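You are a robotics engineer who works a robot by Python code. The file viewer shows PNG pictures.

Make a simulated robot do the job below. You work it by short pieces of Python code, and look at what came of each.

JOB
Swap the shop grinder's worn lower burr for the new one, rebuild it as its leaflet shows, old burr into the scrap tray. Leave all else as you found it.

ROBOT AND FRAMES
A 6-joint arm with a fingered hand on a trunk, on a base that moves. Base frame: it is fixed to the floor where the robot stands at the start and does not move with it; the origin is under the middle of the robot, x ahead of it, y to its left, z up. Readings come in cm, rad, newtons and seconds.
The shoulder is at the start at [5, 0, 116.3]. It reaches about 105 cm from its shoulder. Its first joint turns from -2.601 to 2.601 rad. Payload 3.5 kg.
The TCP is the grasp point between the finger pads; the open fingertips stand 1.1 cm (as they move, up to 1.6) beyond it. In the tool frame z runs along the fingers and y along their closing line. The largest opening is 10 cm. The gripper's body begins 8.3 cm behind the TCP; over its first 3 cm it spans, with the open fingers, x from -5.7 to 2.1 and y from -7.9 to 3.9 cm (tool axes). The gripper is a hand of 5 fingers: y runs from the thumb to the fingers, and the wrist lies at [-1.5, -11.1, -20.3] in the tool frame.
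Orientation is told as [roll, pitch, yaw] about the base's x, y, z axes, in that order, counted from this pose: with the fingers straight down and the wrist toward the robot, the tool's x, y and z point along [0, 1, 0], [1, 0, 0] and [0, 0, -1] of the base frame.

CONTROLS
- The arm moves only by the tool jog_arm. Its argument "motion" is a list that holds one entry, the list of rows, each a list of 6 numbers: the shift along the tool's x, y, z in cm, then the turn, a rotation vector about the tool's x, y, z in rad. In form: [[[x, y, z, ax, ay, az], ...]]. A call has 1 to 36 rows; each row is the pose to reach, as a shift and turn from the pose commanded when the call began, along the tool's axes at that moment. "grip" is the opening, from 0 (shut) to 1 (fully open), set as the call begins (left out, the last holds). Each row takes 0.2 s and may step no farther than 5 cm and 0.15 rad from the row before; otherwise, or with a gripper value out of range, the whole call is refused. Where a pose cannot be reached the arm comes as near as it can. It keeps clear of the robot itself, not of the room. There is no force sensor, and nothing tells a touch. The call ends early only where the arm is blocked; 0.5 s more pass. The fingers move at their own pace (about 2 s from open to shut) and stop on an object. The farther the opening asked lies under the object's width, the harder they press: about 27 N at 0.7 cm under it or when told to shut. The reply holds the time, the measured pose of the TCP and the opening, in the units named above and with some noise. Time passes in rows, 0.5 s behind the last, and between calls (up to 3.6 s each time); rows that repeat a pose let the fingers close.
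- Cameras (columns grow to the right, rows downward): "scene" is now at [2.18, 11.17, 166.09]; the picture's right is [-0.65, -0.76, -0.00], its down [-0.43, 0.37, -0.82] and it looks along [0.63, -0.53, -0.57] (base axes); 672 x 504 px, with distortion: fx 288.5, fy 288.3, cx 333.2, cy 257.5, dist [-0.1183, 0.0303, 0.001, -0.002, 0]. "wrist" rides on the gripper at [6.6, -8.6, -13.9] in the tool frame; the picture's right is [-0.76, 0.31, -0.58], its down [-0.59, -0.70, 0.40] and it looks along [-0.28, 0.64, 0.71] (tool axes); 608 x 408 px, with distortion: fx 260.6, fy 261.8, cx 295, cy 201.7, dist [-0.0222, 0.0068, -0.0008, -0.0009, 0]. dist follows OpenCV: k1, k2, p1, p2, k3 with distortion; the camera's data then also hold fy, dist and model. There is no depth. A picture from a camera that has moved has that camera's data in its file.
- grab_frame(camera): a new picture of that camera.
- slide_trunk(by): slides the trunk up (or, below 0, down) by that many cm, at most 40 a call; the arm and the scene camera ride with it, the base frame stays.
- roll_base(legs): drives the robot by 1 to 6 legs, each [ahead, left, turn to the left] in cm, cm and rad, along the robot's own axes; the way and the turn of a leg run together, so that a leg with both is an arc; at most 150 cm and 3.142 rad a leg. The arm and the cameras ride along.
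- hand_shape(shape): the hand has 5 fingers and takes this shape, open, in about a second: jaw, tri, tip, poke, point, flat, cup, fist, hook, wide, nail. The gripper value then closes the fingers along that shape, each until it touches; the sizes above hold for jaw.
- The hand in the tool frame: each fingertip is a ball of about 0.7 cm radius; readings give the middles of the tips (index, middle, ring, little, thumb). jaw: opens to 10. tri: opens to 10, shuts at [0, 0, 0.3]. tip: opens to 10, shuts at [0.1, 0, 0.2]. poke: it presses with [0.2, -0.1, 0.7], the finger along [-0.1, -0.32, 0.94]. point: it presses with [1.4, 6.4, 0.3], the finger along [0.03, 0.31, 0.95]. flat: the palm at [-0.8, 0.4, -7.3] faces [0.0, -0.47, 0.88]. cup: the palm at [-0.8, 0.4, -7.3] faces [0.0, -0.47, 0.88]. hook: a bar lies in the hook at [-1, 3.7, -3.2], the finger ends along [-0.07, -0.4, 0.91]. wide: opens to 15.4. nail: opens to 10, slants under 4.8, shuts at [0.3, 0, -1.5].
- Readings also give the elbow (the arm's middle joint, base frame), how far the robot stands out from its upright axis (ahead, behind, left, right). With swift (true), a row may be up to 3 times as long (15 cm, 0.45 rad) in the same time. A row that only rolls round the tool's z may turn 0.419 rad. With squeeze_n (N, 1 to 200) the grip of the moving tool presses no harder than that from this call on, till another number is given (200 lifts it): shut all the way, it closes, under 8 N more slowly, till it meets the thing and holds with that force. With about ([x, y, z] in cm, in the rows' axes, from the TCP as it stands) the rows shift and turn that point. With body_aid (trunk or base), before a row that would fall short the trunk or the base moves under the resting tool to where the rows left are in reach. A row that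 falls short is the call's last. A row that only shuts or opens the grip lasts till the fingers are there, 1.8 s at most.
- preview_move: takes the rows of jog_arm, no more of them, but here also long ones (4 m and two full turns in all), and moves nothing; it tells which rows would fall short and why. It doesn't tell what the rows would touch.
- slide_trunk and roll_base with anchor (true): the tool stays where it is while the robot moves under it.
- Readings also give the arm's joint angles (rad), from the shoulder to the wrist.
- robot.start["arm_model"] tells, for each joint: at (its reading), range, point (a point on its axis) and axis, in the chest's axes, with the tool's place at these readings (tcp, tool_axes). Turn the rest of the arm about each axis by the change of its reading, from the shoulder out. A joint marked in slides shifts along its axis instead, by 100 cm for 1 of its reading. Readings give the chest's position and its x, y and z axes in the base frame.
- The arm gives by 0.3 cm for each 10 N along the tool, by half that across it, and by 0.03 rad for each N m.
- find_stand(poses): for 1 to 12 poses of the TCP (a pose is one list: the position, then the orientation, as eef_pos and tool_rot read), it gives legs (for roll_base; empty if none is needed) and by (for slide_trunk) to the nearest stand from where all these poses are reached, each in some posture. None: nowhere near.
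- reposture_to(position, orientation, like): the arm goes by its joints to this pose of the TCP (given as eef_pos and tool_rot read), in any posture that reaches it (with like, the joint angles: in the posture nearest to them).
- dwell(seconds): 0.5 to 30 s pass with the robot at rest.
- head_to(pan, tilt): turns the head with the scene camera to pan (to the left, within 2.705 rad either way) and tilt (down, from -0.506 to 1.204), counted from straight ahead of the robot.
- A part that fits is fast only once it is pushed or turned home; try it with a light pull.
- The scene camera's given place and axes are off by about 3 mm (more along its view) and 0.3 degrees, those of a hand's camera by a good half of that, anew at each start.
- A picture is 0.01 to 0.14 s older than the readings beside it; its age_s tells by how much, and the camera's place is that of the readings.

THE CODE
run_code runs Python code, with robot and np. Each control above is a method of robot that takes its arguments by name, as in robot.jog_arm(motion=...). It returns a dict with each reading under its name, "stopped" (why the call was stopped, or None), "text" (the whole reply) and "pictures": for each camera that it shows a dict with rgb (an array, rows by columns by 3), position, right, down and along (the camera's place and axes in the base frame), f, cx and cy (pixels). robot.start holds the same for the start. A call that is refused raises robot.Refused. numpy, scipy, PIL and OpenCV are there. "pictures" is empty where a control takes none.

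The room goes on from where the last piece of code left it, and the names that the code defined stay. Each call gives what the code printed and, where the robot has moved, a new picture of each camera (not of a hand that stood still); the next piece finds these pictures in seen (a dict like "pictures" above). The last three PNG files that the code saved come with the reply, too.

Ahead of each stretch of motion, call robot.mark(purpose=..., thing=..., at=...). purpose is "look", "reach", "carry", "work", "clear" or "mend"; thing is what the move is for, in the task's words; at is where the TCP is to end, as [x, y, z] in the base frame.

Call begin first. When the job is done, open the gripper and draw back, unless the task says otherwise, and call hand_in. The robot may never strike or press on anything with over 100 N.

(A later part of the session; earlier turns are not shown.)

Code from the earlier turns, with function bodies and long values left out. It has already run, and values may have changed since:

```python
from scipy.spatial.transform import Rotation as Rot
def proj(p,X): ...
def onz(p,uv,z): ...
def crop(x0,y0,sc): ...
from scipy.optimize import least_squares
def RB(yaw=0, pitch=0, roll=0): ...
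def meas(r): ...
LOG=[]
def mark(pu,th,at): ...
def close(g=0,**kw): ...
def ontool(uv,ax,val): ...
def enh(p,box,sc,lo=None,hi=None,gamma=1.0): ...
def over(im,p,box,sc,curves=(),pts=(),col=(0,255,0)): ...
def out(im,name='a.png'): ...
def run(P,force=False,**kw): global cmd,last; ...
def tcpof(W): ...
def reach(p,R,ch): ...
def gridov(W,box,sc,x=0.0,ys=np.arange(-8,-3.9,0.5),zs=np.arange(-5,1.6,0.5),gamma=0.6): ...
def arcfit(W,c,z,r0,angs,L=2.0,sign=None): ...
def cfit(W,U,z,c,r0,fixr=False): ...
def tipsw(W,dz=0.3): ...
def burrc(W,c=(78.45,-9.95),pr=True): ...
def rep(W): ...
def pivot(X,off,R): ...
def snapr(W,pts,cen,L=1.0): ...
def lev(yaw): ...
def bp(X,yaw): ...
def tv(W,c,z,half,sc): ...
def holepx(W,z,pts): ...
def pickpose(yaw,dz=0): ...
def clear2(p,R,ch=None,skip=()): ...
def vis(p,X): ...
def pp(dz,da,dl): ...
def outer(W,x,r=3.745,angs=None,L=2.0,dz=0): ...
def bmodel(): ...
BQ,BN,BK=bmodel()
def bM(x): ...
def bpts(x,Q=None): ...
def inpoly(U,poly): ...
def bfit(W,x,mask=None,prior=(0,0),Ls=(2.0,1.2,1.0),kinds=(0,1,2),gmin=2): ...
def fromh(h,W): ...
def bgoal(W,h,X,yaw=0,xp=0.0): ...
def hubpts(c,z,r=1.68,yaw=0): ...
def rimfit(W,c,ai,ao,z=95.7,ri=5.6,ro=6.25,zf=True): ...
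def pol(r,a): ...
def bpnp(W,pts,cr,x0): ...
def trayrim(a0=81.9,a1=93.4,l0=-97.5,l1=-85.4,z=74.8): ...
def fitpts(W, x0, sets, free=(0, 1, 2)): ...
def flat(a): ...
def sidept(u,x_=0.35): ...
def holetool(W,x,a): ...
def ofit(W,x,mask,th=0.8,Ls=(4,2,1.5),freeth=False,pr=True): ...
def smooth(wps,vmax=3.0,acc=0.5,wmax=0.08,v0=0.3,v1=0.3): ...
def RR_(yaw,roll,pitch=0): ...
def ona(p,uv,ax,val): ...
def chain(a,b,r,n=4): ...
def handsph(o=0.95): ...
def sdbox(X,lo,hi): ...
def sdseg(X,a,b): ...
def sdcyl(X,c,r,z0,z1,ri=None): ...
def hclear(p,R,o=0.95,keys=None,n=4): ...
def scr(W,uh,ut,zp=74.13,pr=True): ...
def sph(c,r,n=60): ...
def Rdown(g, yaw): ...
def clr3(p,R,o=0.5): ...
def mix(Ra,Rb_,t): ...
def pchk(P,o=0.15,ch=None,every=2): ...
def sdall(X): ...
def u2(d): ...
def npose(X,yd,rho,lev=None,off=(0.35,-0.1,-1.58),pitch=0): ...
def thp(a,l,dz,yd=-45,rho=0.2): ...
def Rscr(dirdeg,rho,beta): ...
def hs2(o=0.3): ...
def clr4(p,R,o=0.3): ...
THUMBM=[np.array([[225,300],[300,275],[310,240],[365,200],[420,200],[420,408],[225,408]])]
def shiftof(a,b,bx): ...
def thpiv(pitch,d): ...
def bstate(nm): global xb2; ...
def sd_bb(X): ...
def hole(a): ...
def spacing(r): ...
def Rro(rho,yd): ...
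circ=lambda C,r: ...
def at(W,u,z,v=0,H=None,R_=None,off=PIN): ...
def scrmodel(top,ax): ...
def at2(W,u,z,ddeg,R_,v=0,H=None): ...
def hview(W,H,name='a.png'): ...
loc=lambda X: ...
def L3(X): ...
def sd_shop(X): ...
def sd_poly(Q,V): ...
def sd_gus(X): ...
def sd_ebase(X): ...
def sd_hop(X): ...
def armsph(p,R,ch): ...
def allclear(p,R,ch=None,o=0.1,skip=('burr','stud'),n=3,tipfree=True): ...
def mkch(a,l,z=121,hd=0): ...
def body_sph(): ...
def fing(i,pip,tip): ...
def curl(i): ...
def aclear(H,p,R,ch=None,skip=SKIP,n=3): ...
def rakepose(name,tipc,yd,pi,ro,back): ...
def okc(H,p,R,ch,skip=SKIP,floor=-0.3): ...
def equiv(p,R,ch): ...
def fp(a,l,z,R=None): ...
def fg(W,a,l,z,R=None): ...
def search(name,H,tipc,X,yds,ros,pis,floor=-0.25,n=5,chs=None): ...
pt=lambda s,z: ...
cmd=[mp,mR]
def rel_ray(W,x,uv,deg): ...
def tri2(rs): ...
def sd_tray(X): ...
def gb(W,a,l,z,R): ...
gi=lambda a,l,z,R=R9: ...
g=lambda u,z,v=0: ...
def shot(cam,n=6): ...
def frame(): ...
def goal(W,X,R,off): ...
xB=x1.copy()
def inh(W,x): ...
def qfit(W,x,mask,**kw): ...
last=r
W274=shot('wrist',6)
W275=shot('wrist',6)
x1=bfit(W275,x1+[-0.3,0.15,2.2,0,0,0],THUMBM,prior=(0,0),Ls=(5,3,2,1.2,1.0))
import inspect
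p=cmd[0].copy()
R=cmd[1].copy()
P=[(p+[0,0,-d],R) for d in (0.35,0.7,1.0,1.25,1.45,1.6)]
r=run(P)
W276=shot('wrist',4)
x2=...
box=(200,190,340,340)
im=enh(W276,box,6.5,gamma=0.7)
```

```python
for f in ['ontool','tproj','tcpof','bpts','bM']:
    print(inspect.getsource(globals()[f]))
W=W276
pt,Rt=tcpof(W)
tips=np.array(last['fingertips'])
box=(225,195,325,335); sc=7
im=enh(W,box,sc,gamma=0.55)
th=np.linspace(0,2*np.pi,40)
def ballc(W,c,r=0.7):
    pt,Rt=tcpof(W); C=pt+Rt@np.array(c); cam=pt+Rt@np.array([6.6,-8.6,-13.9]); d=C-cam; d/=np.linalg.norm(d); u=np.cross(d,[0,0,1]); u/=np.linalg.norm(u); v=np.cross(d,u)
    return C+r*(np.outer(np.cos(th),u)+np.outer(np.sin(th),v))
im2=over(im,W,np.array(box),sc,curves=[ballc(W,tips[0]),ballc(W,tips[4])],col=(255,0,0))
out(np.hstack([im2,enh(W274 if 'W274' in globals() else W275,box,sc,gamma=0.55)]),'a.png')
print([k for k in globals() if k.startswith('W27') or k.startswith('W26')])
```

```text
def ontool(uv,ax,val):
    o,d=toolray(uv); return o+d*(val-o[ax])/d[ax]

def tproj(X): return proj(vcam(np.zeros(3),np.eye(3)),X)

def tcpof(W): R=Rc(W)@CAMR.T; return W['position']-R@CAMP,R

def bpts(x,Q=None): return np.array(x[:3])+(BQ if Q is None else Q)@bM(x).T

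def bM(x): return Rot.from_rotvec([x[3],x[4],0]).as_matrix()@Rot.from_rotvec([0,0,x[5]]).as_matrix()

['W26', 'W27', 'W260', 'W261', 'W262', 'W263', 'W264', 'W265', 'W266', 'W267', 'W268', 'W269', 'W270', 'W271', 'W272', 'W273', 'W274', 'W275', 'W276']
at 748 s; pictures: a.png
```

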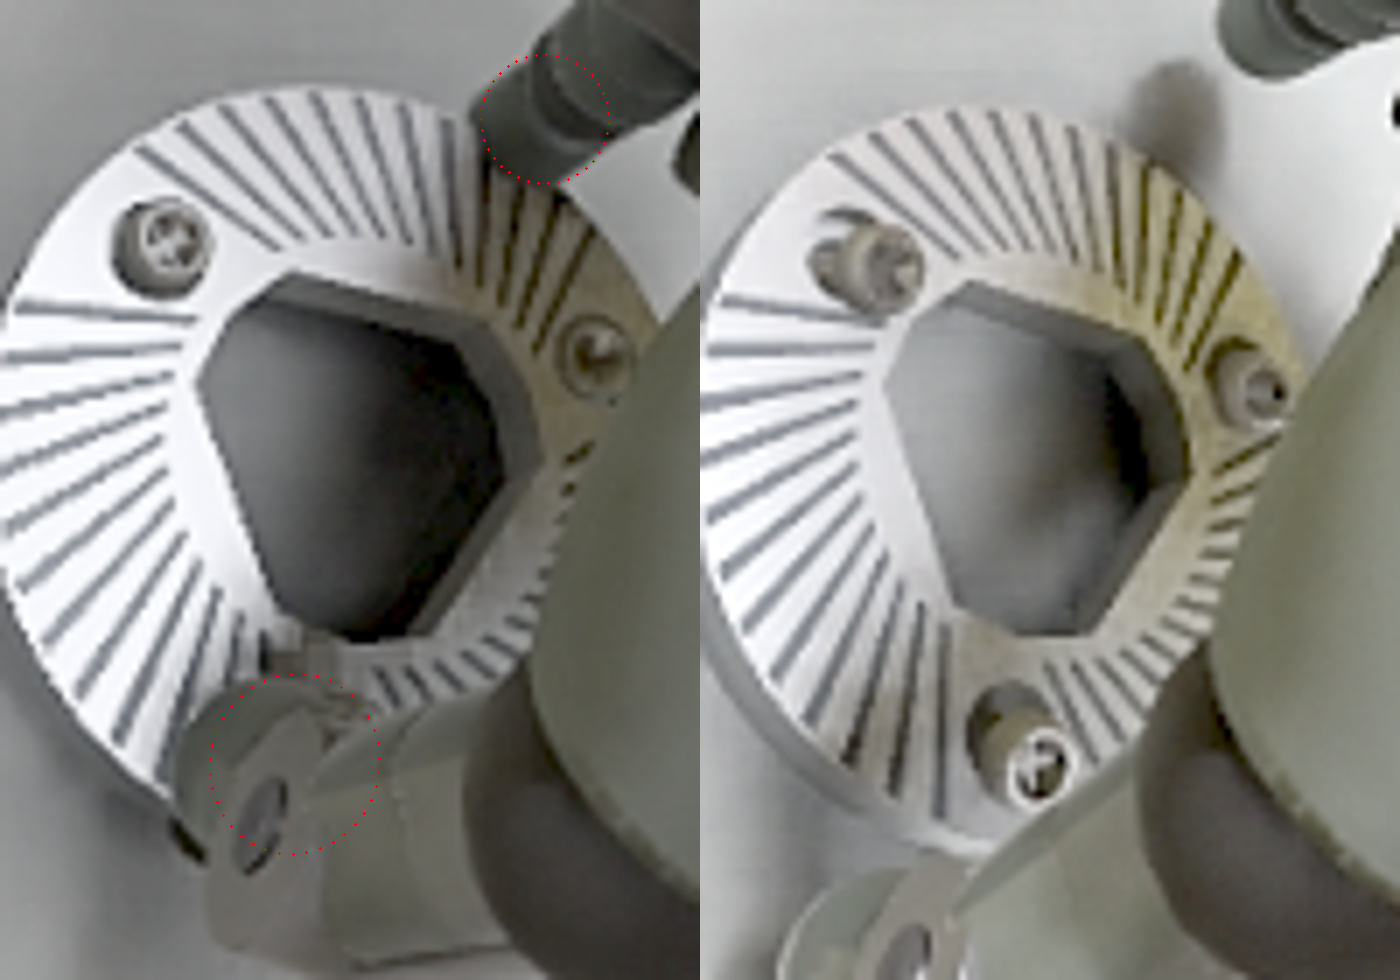

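```python
box=(242,275,292,325); sc=13
out(np.hstack([enh(W275,box,sc,gamma=0.6),enh(W276,box,sc,gamma=0.6)]),'a.png')
for xx in (-0.5,0,0.5,1.0): print(xx, ontool((251.9,315),0,xx))
for zz in (0,0.5,1.0,1.5): print('head',zz, ontool((275,296),2,zz), 'hole',ontool((268,290),2,zz))
```

```text
-0.5 [-0.5   -3.965  2.689]
0 [ 0.    -4.31   1.513]
0.5 [ 0.5   -4.655  0.337]
1.0 [ 1.    -5.    -0.838]
head 0 [-0.249 -3.179  0.   ] hole [ 0.317 -3.098 -0.   ]
head 0.5 [-0.494 -2.976  0.5  ] hole [ 0.092 -2.892  0.5  ]
head 1.0 [-0.739 -2.772  1.   ] hole [-0.132 -2.685  1.   ]
head 1.5 [-0.984 -2.568  1.5  ] hole [-0.357 -2.478  1.5  ]
at 748 s; pictures: a.png
```

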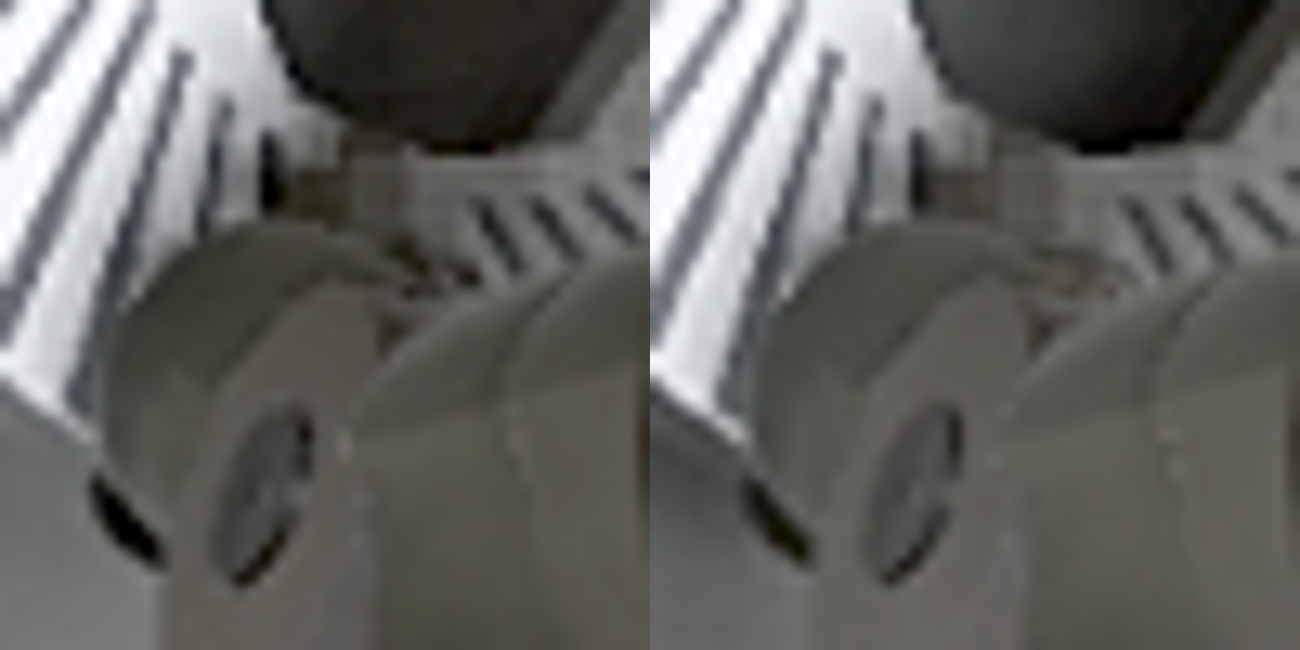

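```python
c=crop(200,190,6.5)
MK=[np.array([c(290,790),c(310,700),c(370,640),c(400,590),c(470,600),c(520,670),c(640,640),c(640,520),c(720,380),c(780,310),c(1100,300),c(1100,1100),c(290,1100)]),np.array([c(580,120),c(600,200),c(700,230),c(800,100),c(650,50)])]
for W_,x_ in ((W275,x1),(W276,x2)):
    for t0 in ((0,0),(-0.09,-0.16)):
        xx=x_.copy(); 
        xx=bfit(W_,xx,MK,Ls=(2.0,1.2,1.0)); print(inh(W_,xx))
        break
x2=xx
box=(200,190,340,340)
im=enh(W276,box,6.5,gamma=0.7)
out(over(im,W276,np.array(box),6.5,curves=[bpts(x2)]),'a.png')
# compare with the burr lying flat in W274
print(tcpof(W274)[0], W274['cmd'][0], tcpof(W276)[0])
xx=bfit(W274,xB,[np.array(THUMBM)] if np.ndim(THUMBM)==2 else THUMBM); print(inh(W274,xx))
```

```text
bfit [ 64.878 -27.171  74.207] tilt [ -1.4 -10.7] yaw -2.0 n 77 rms 0.38
(array([-0.02, -0.12,  1.53]), array([ 0.143, -0.148, -0.979]))
bfit [ 64.921 -27.227  72.832] tilt [ -0.1 -10.7] yaw -1.6 n 72 rms 0.39
(array([-0.01, -0.16,  1.48]), array([ 0.125, -0.162, -0.979]))
[ 65.174 -27.001  74.624] [ 65.23  -27.105  74.579] [ 65.065 -27.096  74.308]
bfit [ 65.012 -27.162  72.771] tilt [-0.2  0.4] yaw -1.7 n 84 rms 0.37
(array([-0.02, -0.19,  1.86]), array([-0.003, -0.012, -1.   ]))
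at 748 s; pictures: a.png
```

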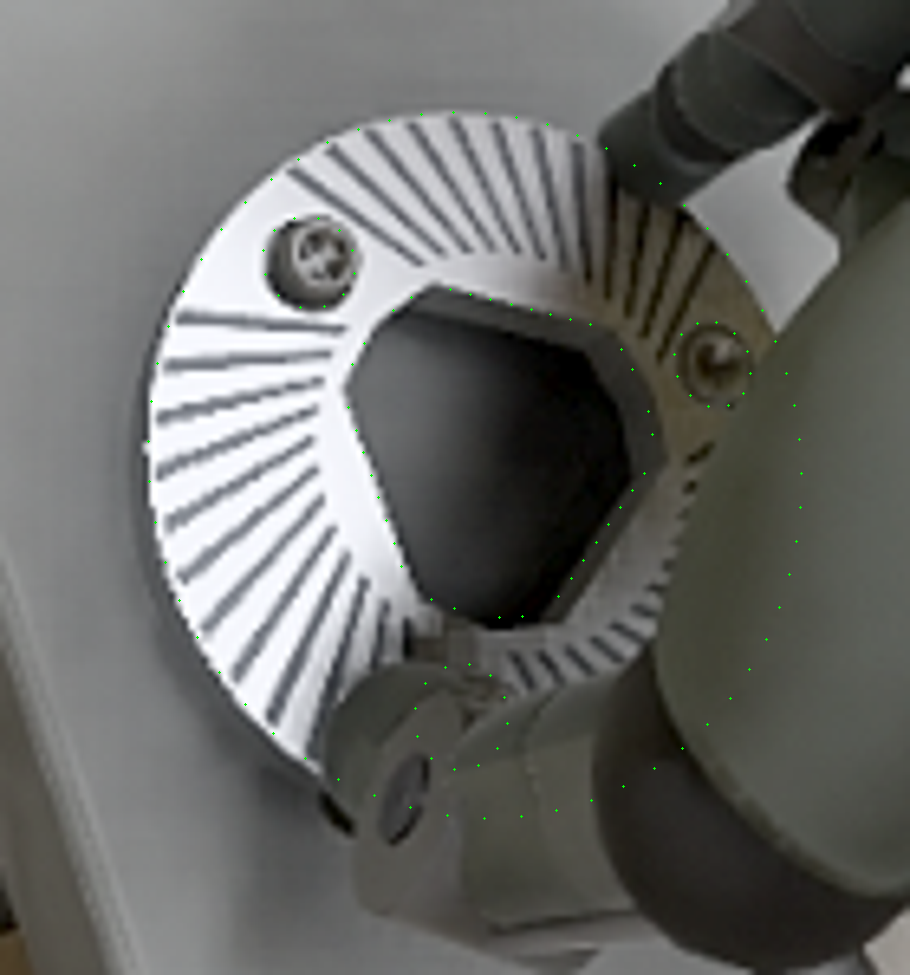

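```python
from scipy.ndimage import map_coordinates, gaussian_filter
def gray(W): return W['rgb'].astype(float).mean(2)
xF=bfit(W274,xB,[np.array(THUMBM)] if np.ndim(THUMBM)==2 else THUMBM,prior=(1000,0))
def rect(W,x,n=300,R=4.2):
    g=np.linspace(-R,R,n); A,B=np.meshgrid(g,g); Q=np.c_[A.ravel(),B.ravel(),0*A.ravel()]
    U=proj(W,bpts(x,Q)); return np.stack([map_coordinates(W['rgb'][...,k].astype(float),[U[:,1],U[:,0]],order=3) for k in range(3)],-1).reshape(n,n,3).clip(0,255).astype(np.uint8)[::-1]
out(np.hstack([rect(W274,xF,480),rect(W275,bfit(W275,x1,MK),480),rect(W276,x2,480)]),'a.png')
```

```text
bfit [ 65.037 -27.158  72.726] tilt [-0.  0.] yaw -1.7 n 83 rms 0.38
bfit [ 64.878 -27.171  74.207] tilt [ -1.4 -10.7] yaw -2.0 n 77 rms 0.38
at 748 s; pictures: a.png
```

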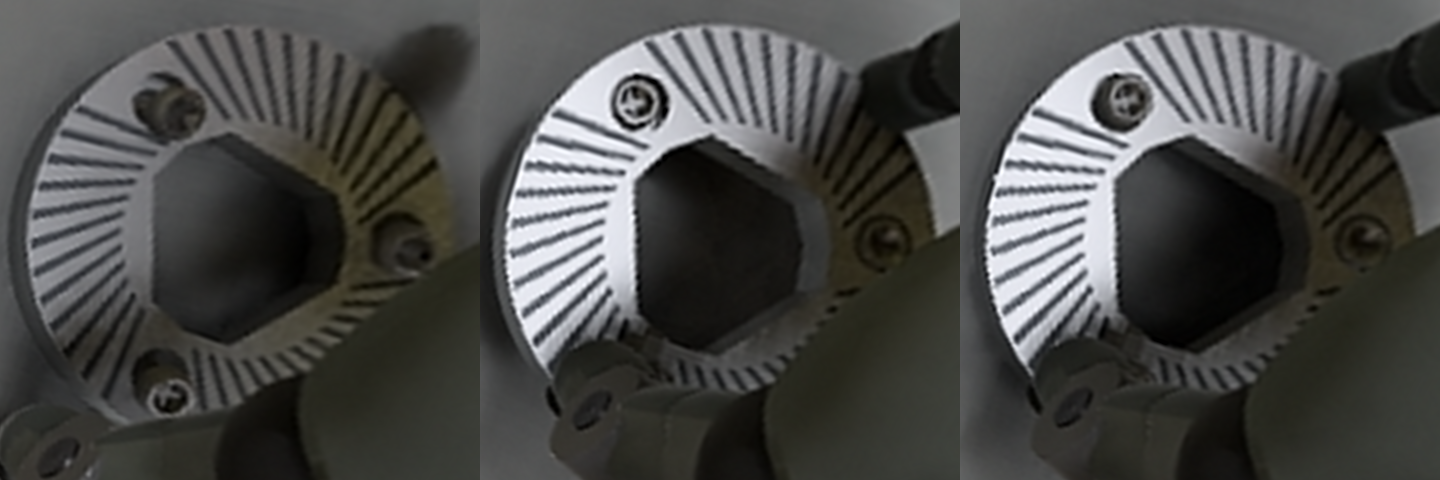

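```python
def hp(W):
    g=np.log(gray(W)+8); h=gaussian_filter(g,0.6)-gaussian_filter(g,2.5); return h/np.sqrt(gaussian_filter(h*h,4)+1e-4)
def photofit(Wr,xr,W,x,mask=(),maskr=(),rr=(1.7,3.9),verbose=True):
    g=np.arange(-4,4.01,0.06); A,B=np.meshgrid(g,g); Q=np.c_[A.ravel(),B.ravel(),0*A.ravel()]; r_=np.hypot(Q[:,0],Q[:,1])
    ok=(r_>2.1)&(r_<3.62)
    for a in (0,120,240): ok&=np.linalg.norm(Q-np.array(pol(2.81,a)),axis=1)>1.25
    Ur=proj(Wr,bpts(xr,Q)); U=proj(W,bpts(x,Q))
    for m in maskr: ok&=~inpoly(Ur,m)
    for m in mask: ok&=~inpoly(U,m)
    Q=Q[ok]; T=map_coordinates(hp(Wr),Ur[ok][:,::-1].T,order=3); H=hp(W)
    from scipy.ndimage import spline_filter
    Hs=spline_filter(H)
    f=lambda y: map_coordinates(Hs,proj(W,bpts(y,Q))[:,::-1].T,order=3,prefilter=False)-T
    o=least_squares(f,x,loss='soft_l1',f_scale=0.5,x_scale=[.1,.1,.1,.03,.03,.03],diff_step=None)
    if verbose: print('photo',o.x[:3],np.degrees(o.x[3:]).round(1),'n',len(Q),'rms',np.sqrt(np.mean(o.fun**2)).round(2))
    return o.x
TM=[np.array(THUMBM)] if np.ndim(THUMBM)==2 else THUMBM
x2p=photofit(W274,xF,W276,x2,MK,TM); print(inh(W276,x2p))
x1p=photofit(W274,xF,W275,bfit(W275,x1,MK),MK,TM); print(inh(W275,x1p))
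# plate corner check: the same features in W274, W275, W276
box=(180,100,400,180)
out(np.vstack([enh(w,box,5,gamma=0.6) for w in (W274,W275,W276)]),'a.png')
for w in (W274,W275,W276): print(tcpof(w)[0],w['cmd'][0])
print(LOG[-4:][0][0],[ (l[0].round(2),l[2].round(2)) for l in LOG[-5:]])
```

```text
photo [ 64.725 -27.322  73.232] [-2.7 -8.  -1. ] n 2778 rms 0.27
(array([ 0.04, -0.38,  1.08]), array([ 0.131, -0.098, -0.987]))
bfit [ 64.878 -27.171  74.207] tilt [ -1.4 -10.7] yaw -2.0 n 77 rms 0.38
photo [ 64.616 -27.295  74.697] [-2.4 -7.7 -1. ] n 2785 rms 0.27
(array([ 0.06, -0.41,  1.05]), array([ 0.123, -0.097, -0.988]))
[ 65.174 -27.001  74.624] [ 65.23  -27.105  74.579]
[ 64.985 -27.067  75.736] [ 64.924 -27.075  75.692]
[ 65.065 -27.096  74.308] [ 64.924 -27.075  74.092]
[ 65.224 -27.225  73.192] [(array([ 65.23, -27.1 ,  74.58]), array([ 65.25, -27.16,  74.38])), (array([ 65.22, -27.23,  73.19]), array([ 65.3 , -27.13,  73.23])), (array([ 65.22, -27.23,  73.19]), array([ 65.32, -27.29,  73.17])), (array([ 64.92, -27.08,  75.69]), array([ 65.  , -27.09,  75.65])), (array([ 64.92, -27.08,  74.09]), array([ 64.96, -27.2 ,  74.07]))]
at 748 s; pictures: a.png
```

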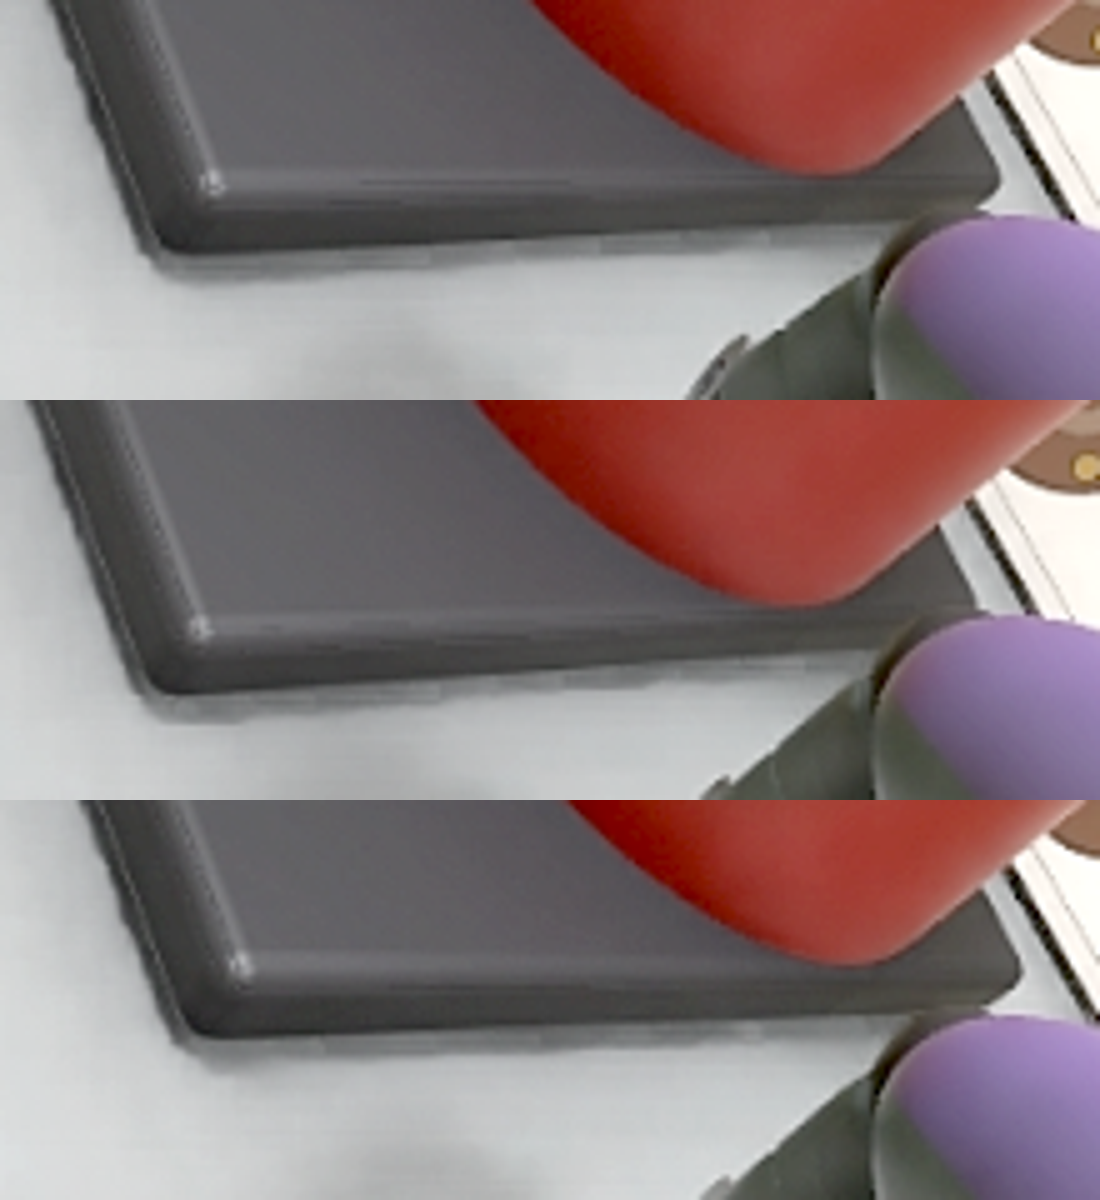

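```python
p=cmd[0].copy(); R=cmd[1].copy()
mark('mend','new burr',p+[0,0,-0.45])
r=run([(p+[0,0,-0.2],R),(p+[0,0,-0.35],R),(p+[0,0,-0.45],R)])
print(r['fingertips'])
r=close(0.88)
W277=shot('wrist',4)
box=(200,190,340,340)
out(enh(W277,box,6.5,gamma=0.7))
```

```text
t 748.4 pos [ 64.942 -27.1    73.79 ] err [ 0.018 -0.025  0.148] rerr [-2.  3. -2.] gap 5.77 q [-0.538, 1.112, 0.0, 0.108, 0.195, -0.499, -0.291]
[[-0.03, 3.68, 0.35], [-0.75, -1.6, -4.9], [-2.29, -1.85, -5.55], [-3.28, -1.72, -6.35], [-0.04, -3.71, 0.26]]
t 750.4 pos [ 65.032 -27.157  73.63 ] err [ 0.108 -0.082 -0.012] rerr [-1.  1. -2.] gap 8.82 q [-0.538, 1.11, 0.0, 0.11, 0.195, -0.497, -0.291]
tips [[0.04, 5.02, 0.08], [-0.94, -1.18, -3.3], [-2.39, -1.65, -4.22], [-3.32, -1.57, -4.92], [0.03, -5.24, 0.28]]
at 750 s; pictures: scene, wrist, a.png
```

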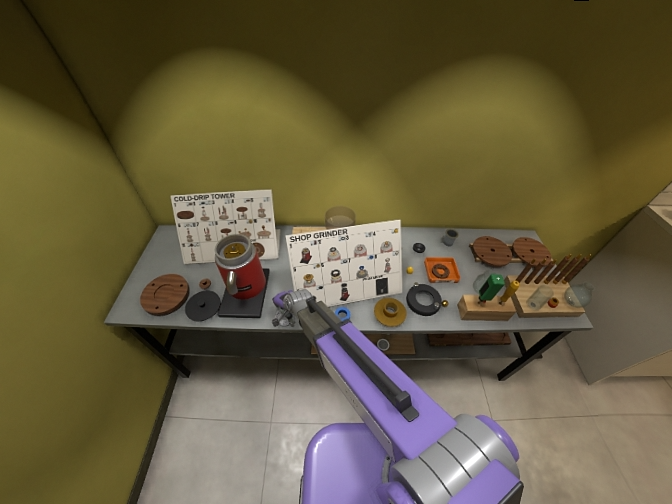

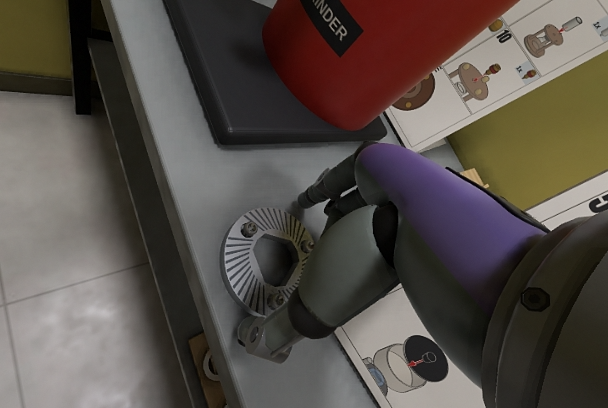

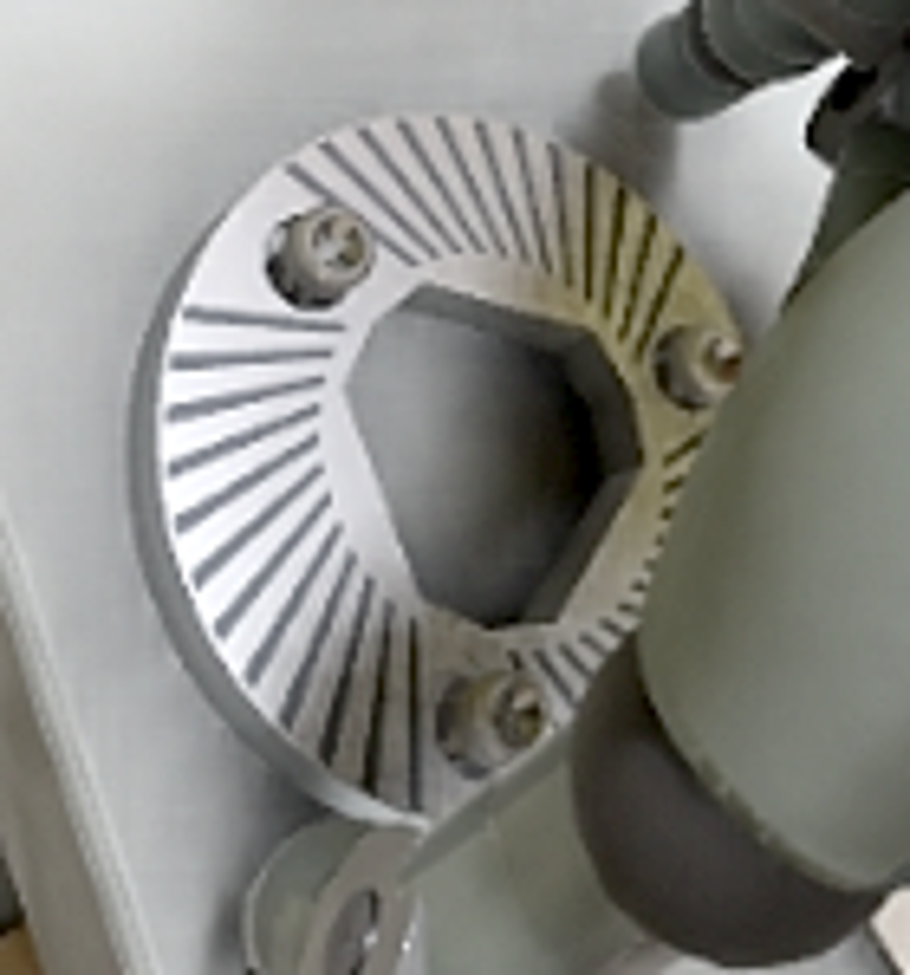

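```python
xx=bfit(W277,xF+np.array([0,-0.2,0,0,0,0]),TM,prior=(1000,0),Ls=(3,2,1.2,1)); print(inh(W277,xx))
xp=photofit(W274,xF,W277,xx,TM,TM); print(inh(W277,xp))
xB=xx
print(tcpof(W277)[0],W277['cmd'][0])
out(over(enh(W277,box,6.5,gamma=0.7),W277,np.array(box),6.5,curves=[bpts(xx)]))
print(Rot.from_matrix(tcpof(W277)[1]@RB(np.radians(40),0,0).T).as_rotvec())
```

```text
bfit [ 65.107 -27.547  72.602] tilt [-0.  0.] yaw -5.0 n 39 rms 0.44
(array([-0.44, -0.09,  1.18]), array([ 0.005, -0.022, -1.   ]))
photo [ 65.086 -27.938  71.994] [ 8.8 10.3 -8.5] n 2882 rms 1.13
(array([-0.73, -0.35,  1.79]), array([-0.226,  0.017, -0.974]))
[ 64.916 -27.137  73.779] [ 64.924 -27.075  73.642]
[-0.011  0.02   0.002]
at 750 s; pictures: a.png
```

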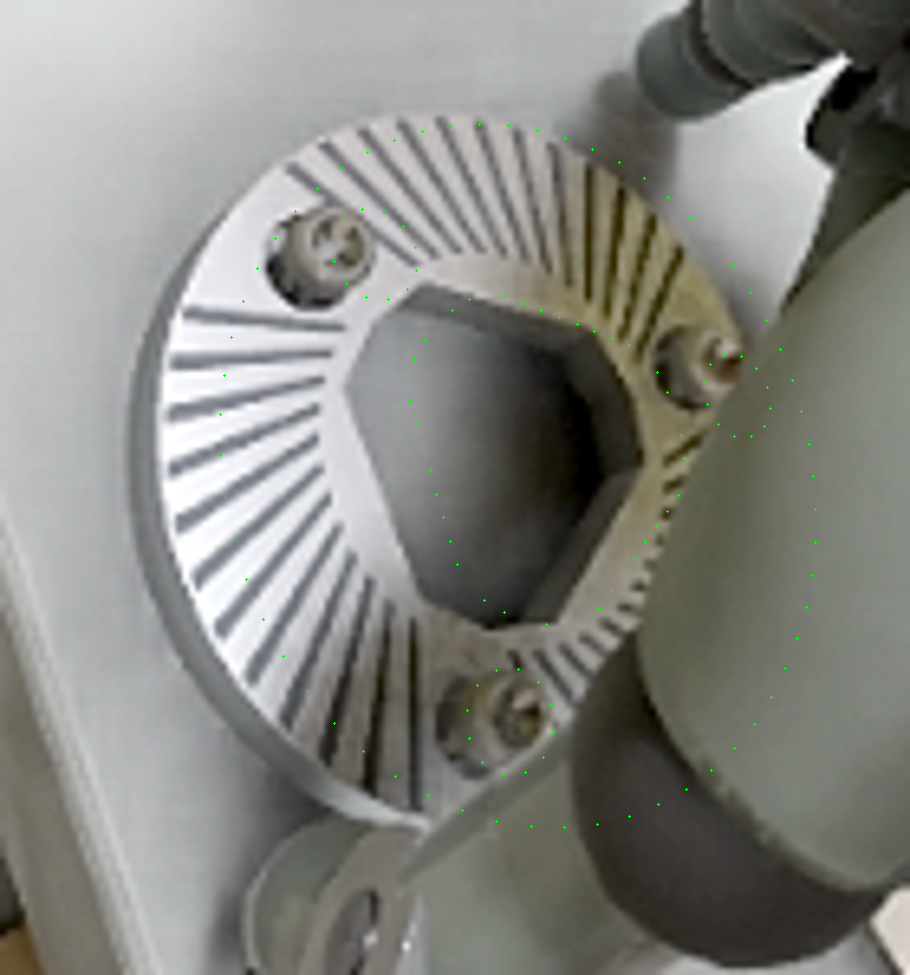

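```python
X0=onz(W277,c(482,460),72.75); print(X0)
xx=bfit(W277,np.r_[X0,0,0,-0.02],TM,prior=(1000,0),Ls=(3,2,1.2,1)); print(inh(W277,xx))
xp=photofit(W274,xF,W277,xx,TM,TM); print(inh(W277,xp))
xB=xx
out(over(enh(W277,box,6.5,gamma=0.7),W277,np.array(box),6.5,curves=[bpts(xx)]))
```

```text
[ 64.158 -27.396  72.75 ]
bfit [ 64.062 -27.469  72.928] tilt [-0. -0.] yaw -4.0 n 49 rms 0.5
(array([ 0.29, -0.85,  0.87]), array([ 0.005, -0.022, -1.   ]))
photo [ 64.503 -27.334  72.669] [-0.  -0.1  0.7] n 2873 rms 0.25
(array([ 0.11, -0.42,  1.12]), array([ 0.007, -0.024, -1.   ]))
at 750 s; pictures: a.png
```

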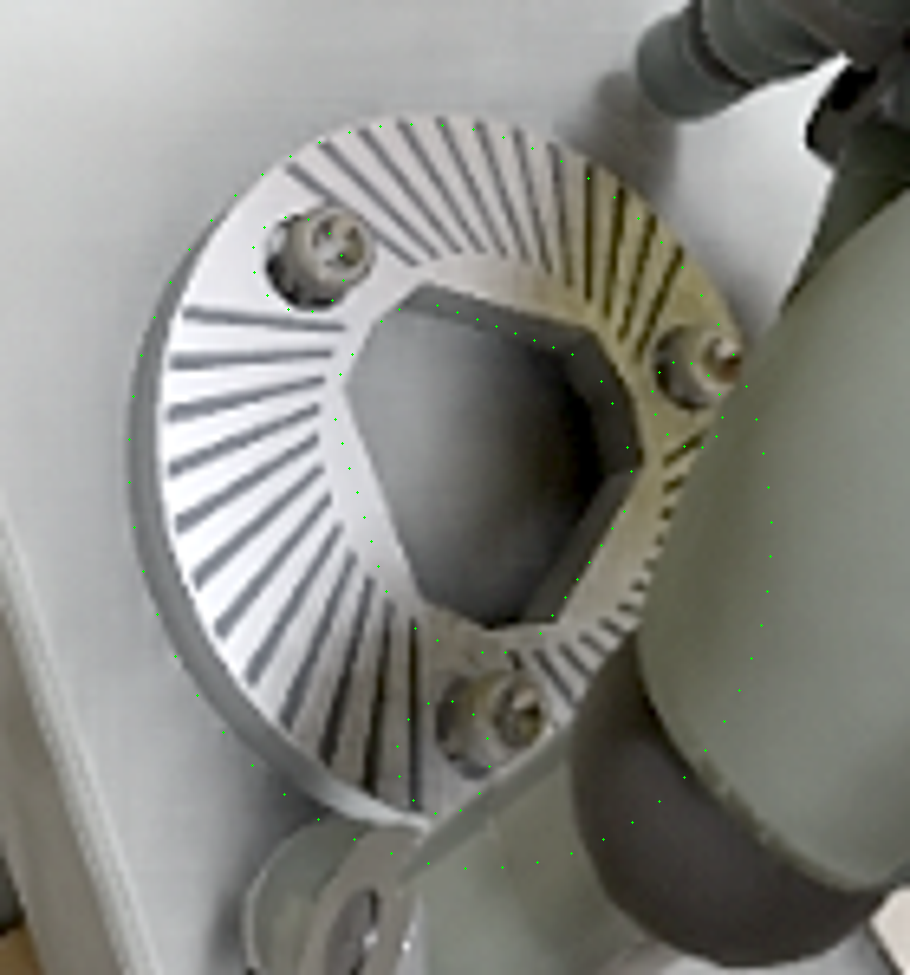

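```python
xB=xp.copy()
RG=RB(np.radians(40),-0.008,0)
pg,Rg=goal(W277,xB[:3],RG,[0,0,0.08]); print(pg,cmd[0])
mark('mend','new burr',pg)
p=cmd[0].copy()
P=[(np.r_[(p[:2]+pg[:2])/2,p[2]],mix(cmd[1],Rg,0.5)),(np.r_[pg[:2],p[2]-0.2],Rg),(np.r_[pg[:2],p[2]-0.55],Rg),(np.r_[pg[:2],p[2]-0.85],Rg),(pg,Rg)]
r=run(P); print(r['fingertips'])
W278=shot('wrist',6)
xq=photofit(W274,xF,W278,xB+np.r_[0,0,0.0,0,0,0],TM,TM); print(inh(W278,xq), tcpof(W278)[0])
box=(200,180,350,340)
out(over(enh(W278,box,6,gamma=0.7),W278,np.array(box),6,curves=[bpts(xq)]))
```

```text
[ 64.511 -27.274  72.612] [ 64.924 -27.075  73.642]
t 751.9 pos [ 64.586 -27.341  73.09 ] err [ 0.075 -0.068  0.478] rerr [-18.  12.  -0.] gap 8.78 q [-0.543, 1.094, 0.0, 0.106, 0.187, -0.466, -0.286]
[[0.04, 5.02, 0.08], [-0.81, -1.27, -3.18], [-2.38, -1.72, -4.11], [-3.36, -1.65, -4.89], [0.14, -5.15, 0.29]]
photo [ 64.971 -27.09   72.255] [-5.4 -1.1  3. ] n 2882 rms 0.62
(array([-0.09,  0.35,  0.97]), array([ 0.08 ,  0.035, -0.996])) [ 64.646 -27.236  73.227]
at 752 s; pictures: scene, wrist, a.png
```

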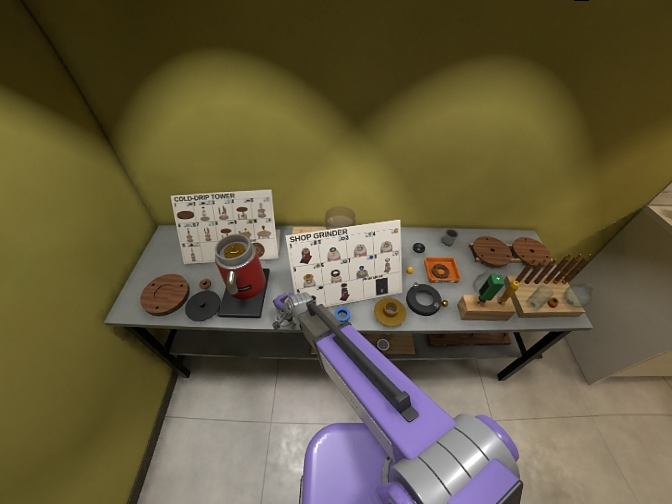

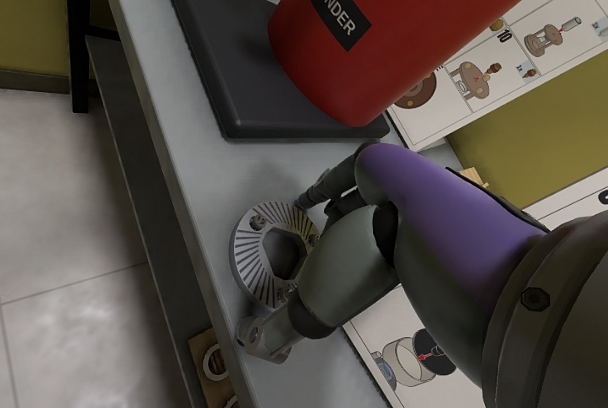

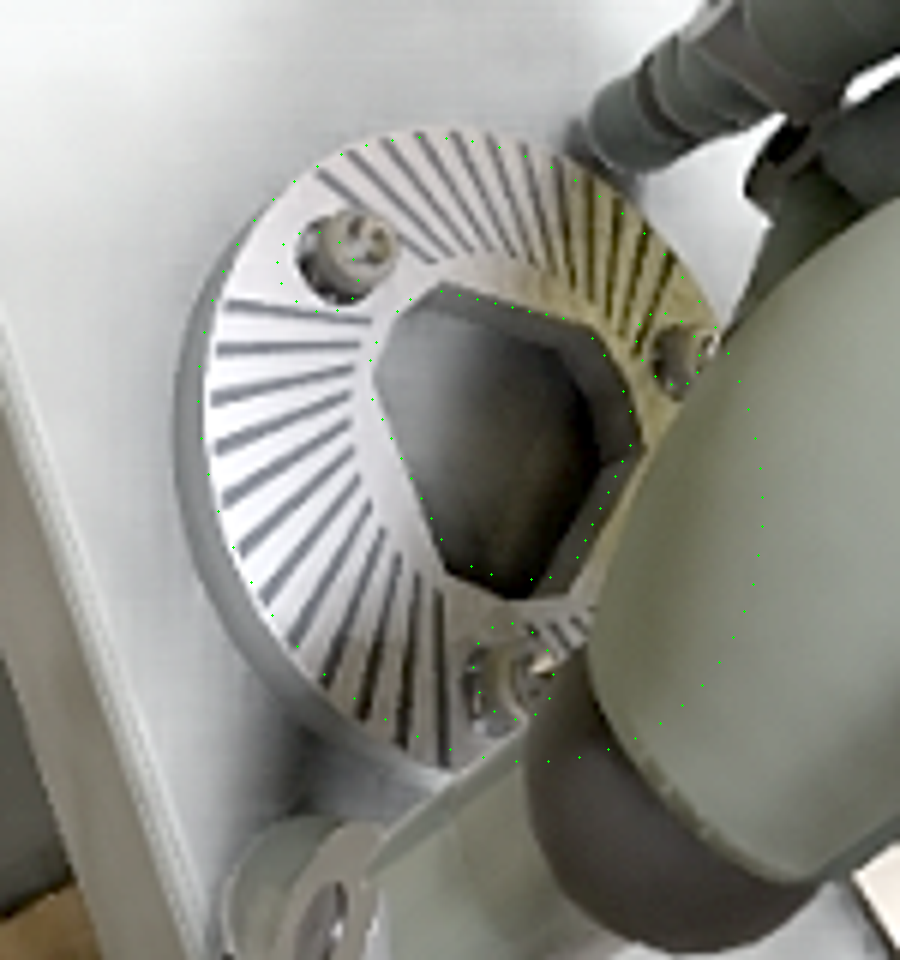

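```python
def pfit(W,x0,mask=TM,span=0.5,n=14,seed=0,flat=False):
    rg=np.random.default_rng(seed); best=None
    g=np.arange(-4,4.01,0.09); A,B=np.meshgrid(g,g); Q=np.c_[A.ravel(),B.ravel(),0*A.ravel()]; r_=np.hypot(Q[:,0],Q[:,1])
    ok=(r_>2.1)&(r_<3.62)
    for a in (0,120,240): ok&=np.linalg.norm(Q-np.array(pol(2.81,a)),axis=1)>1.25
    Ur=proj(W274,bpts(xF,Q)); U=proj(W,bpts(x0,Q))
    for m in TM: ok&=~inpoly(Ur,m)
    for m in mask: ok&=~inpoly(U,m)
    Q=Q[ok]; T=map_coordinates(hp(W274),Ur[ok][:,::-1].T,order=3)
    from scipy.ndimage import spline_filter
    Hs=spline_filter(hp(W))
    f=lambda y: map_coordinates(Hs,proj(W,bpts(y,Q))[:,::-1].T,order=3,prefilter=False)-T
    C=[np.array(x0,float)]+[np.array(x0)+np.r_[rg.uniform(-span,span,2),rg.uniform(-.2,.2),0,0,rg.uniform(-.07,.07)] for i in range(600)]
    C=sorted(C,key=lambda y:np.mean(f(y)**2))[:n]
    for y in C:
        o=least_squares(f,y,loss='soft_l1',f_scale=0.5,x_scale=[.1,.1,.1,.03,.03,.03],max_nfev=30)
        if best is None or o.cost<best.cost: best=o
    o=best; print('pfit',o.x[:3],np.degrees(o.x[3:]).round(1),'n',len(Q),'rms',np.sqrt(np.mean(o.fun**2)).round(2),'inh',inh(W,o.x))
    return o.x
xq=pfit(W278,xB)
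box2=(150,150,330,408); sc=4
W=W277
lines=[np.array([[a,l,xB[2]-0.6] for l in np.arange(-36,-18,0.5)]) for a in (59.5,60.0,60.5)]
im1=over(enh(W,box2,sc,gamma=0.8),W,np.array(box2),sc,curves=lines)
W=W278
lines=[np.array([[a,l,xq[2]-0.6] for l in np.arange(-36,-18,0.5)]) for a in (59.5,60.0,60.5)]
im2=over(enh(W,box2,sc,gamma=0.8),W,np.array(box2),sc,curves=lines+[bpts(xq)])
out(np.hstack([im1,im2]))
```

```text
pfit [ 64.654 -27.262  72.754] [-0.1 -0.   0.6] n 1289 rms 0.24 inh (array([-0.02, -0.01,  0.47]), array([-0.003, -0.009, -1.   ]))
at 752 s; pictures: a.png
```

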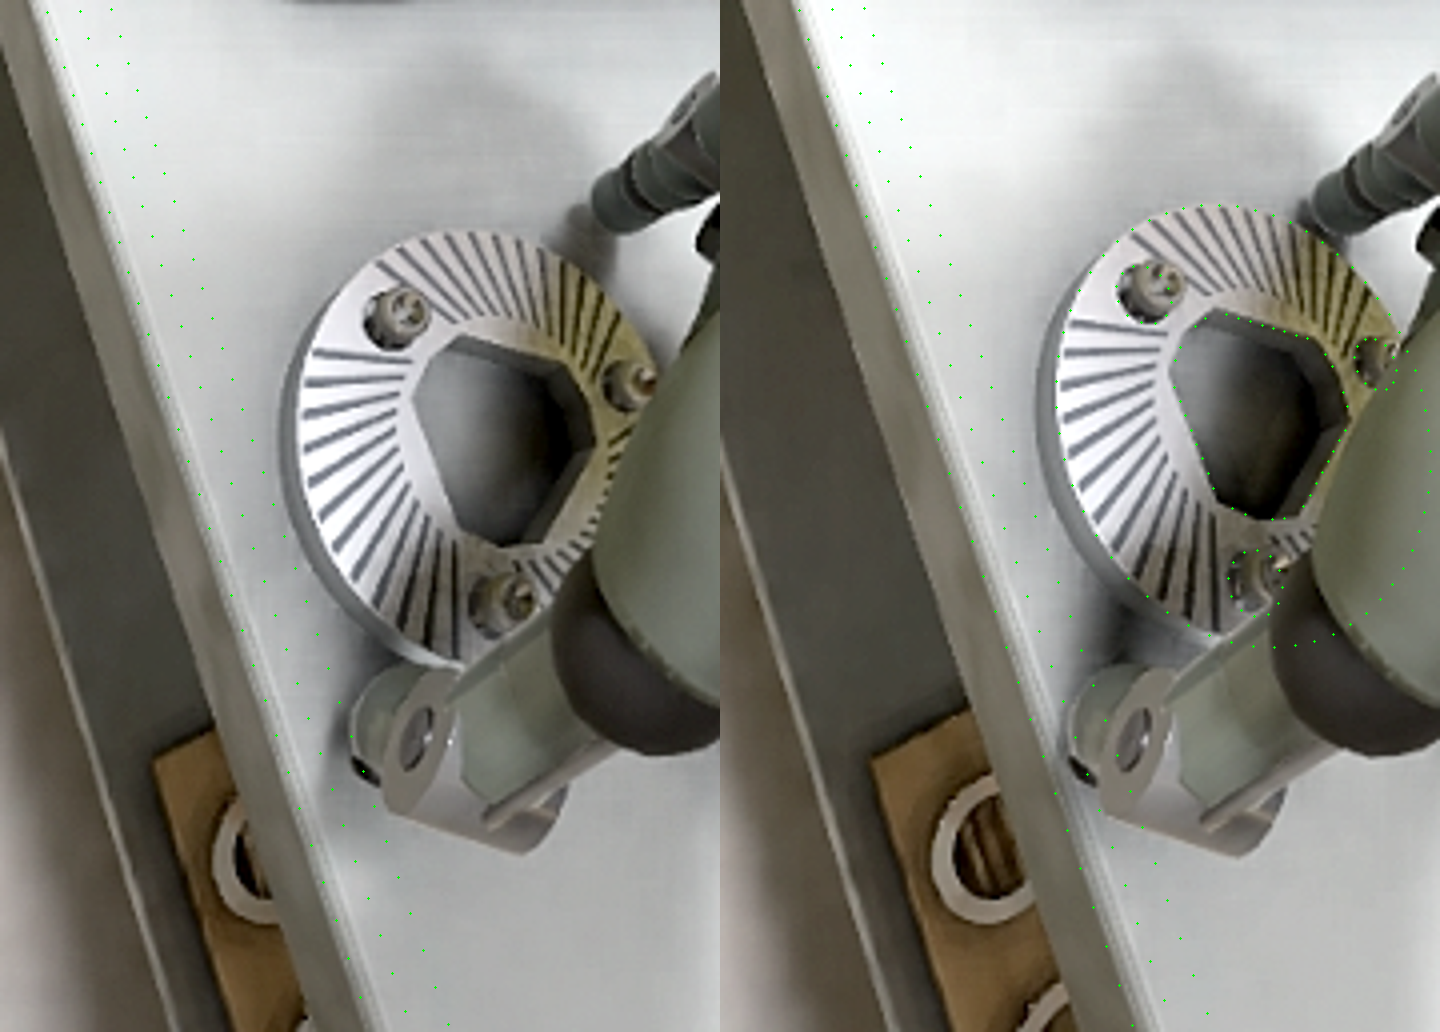

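```python
Rg2=Rg@RG.T@RB(np.radians(40),0.005,0); pg2=pg+[0,0,0.12]
mark('reach','new burr',pg2)
r=run([(pg2,Rg2),(pg2,Rg2)],grip=0,squeeze_n=12); print(r['fingertips'])
r=close(0)
W279=shot('wrist',6)
xq=pfit(W279,xq,MK)
out(over(enh(W279,box,6,gamma=0.7),W279,np.array(box),6,curves=[bpts(xq)]))
```

```text
t 752.6 pos [ 64.395 -27.367  73.09 ] err [-0.116 -0.093  0.358] rerr [-13.  13.  -1.] gap 8.31 q [-0.543, 1.094, 0.0, 0.106, 0.183, -0.476, -0.281]
[[-0.07, 4.68, 0.16], [-0.81, -1.27, -3.18], [-2.38, -1.72, -4.11], [-3.36, -1.65, -4.89], [0.0, -5.02, 0.31]]
t 753.5 pos [ 64.383 -27.36   73.13 ] err [-0.128 -0.086  0.398] rerr [-13.  12.  -1.] gap 7.26 q [-0.543, 1.094, 0.0, 0.106, 0.183, -0.476, -0.281]
tips [[0.05, 3.74, 0.49], [-0.92, -1.27, -3.59], [-2.3, -1.65, -4.45], [-3.22, -1.75, -5.18], [0.02, -4.9, 0.29]]
pfit [ 63.891 -27.814  72.776] [-0.1 -0.1 -6.8] n 1006 rms 0.28 inh (array([-0.06, -0.61,  0.46]), array([ 0.   , -0.019, -1.   ]))
at 754 s; pictures: scene, wrist, a.png
```

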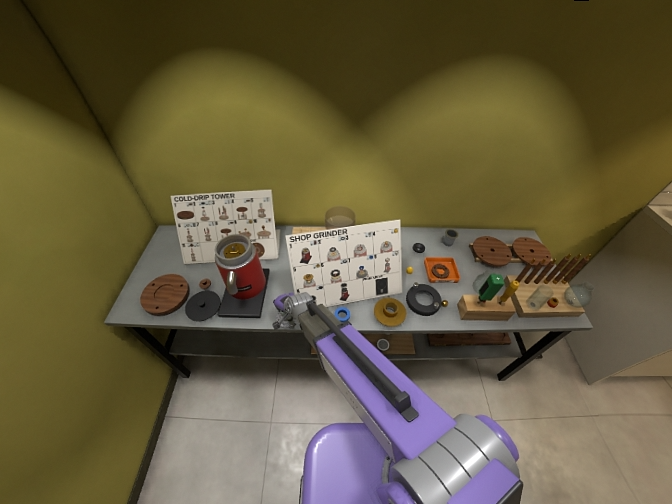

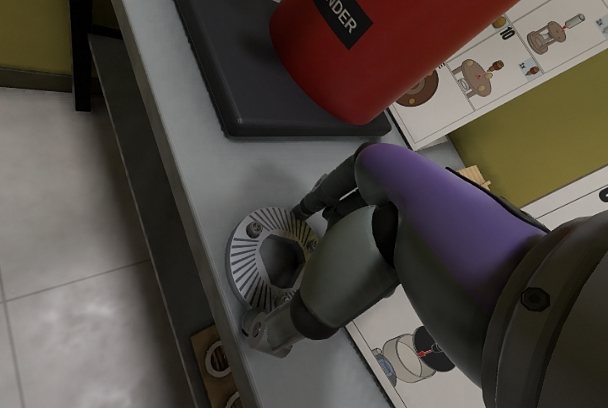

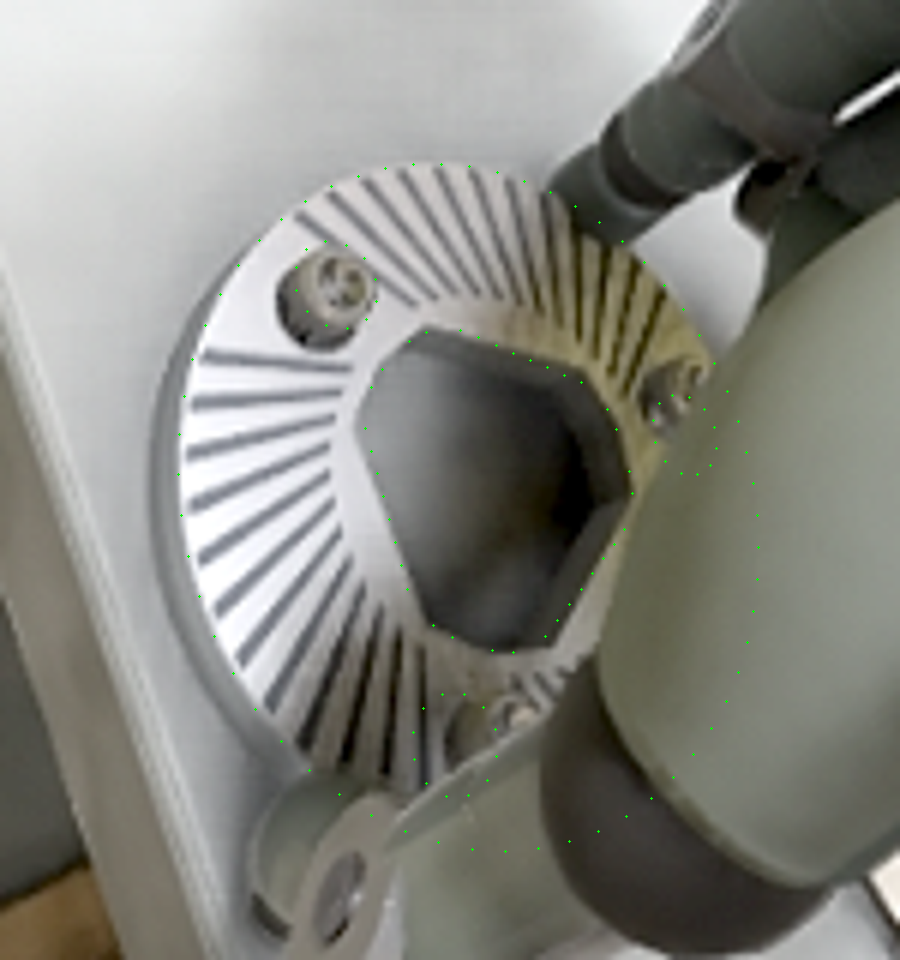

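```python
p=cmd[0].copy(); R=cmd[1].copy()
mark('carry','new burr',p+[0,0,1.5])
r=run([(p+[0,0,d],R) for d in (0.2,0.45,0.8,1.2,1.5)]); print(r['fingertips'])
W280=shot('wrist',6)
xq=pfit(W280,xq+np.r_[0.2,0.2,1.1,0,0,0],MK)
out(over(enh(W280,box,6,gamma=0.7),W280,np.array(box),6,curves=[bpts(xq)]))
```

```text
t 755.2 pos [ 64.581 -27.291  74.08 ] err [ 0.071 -0.017 -0.152] rerr [-1. -0. -0.] gap 6.74 q [-0.541, 1.107, 0.0, 0.099, 0.192, -0.473, -0.29]
[[-0.05, 4.02, 0.25], [-0.85, -1.62, -5.0], [-2.29, -1.87, -5.56], [-3.21, -1.75, -6.2], [-0.14, -4.33, 0.37]]
pfit [ 64.341 -27.537  73.754] [ 1.7  1.2 -7. ] n 1190 rms 0.3 inh (array([-0.02, -0.33,  0.4 ]), array([-0.039, -0.006, -0.999]))
at 755 s; pictures: scene, wrist, a.png
```

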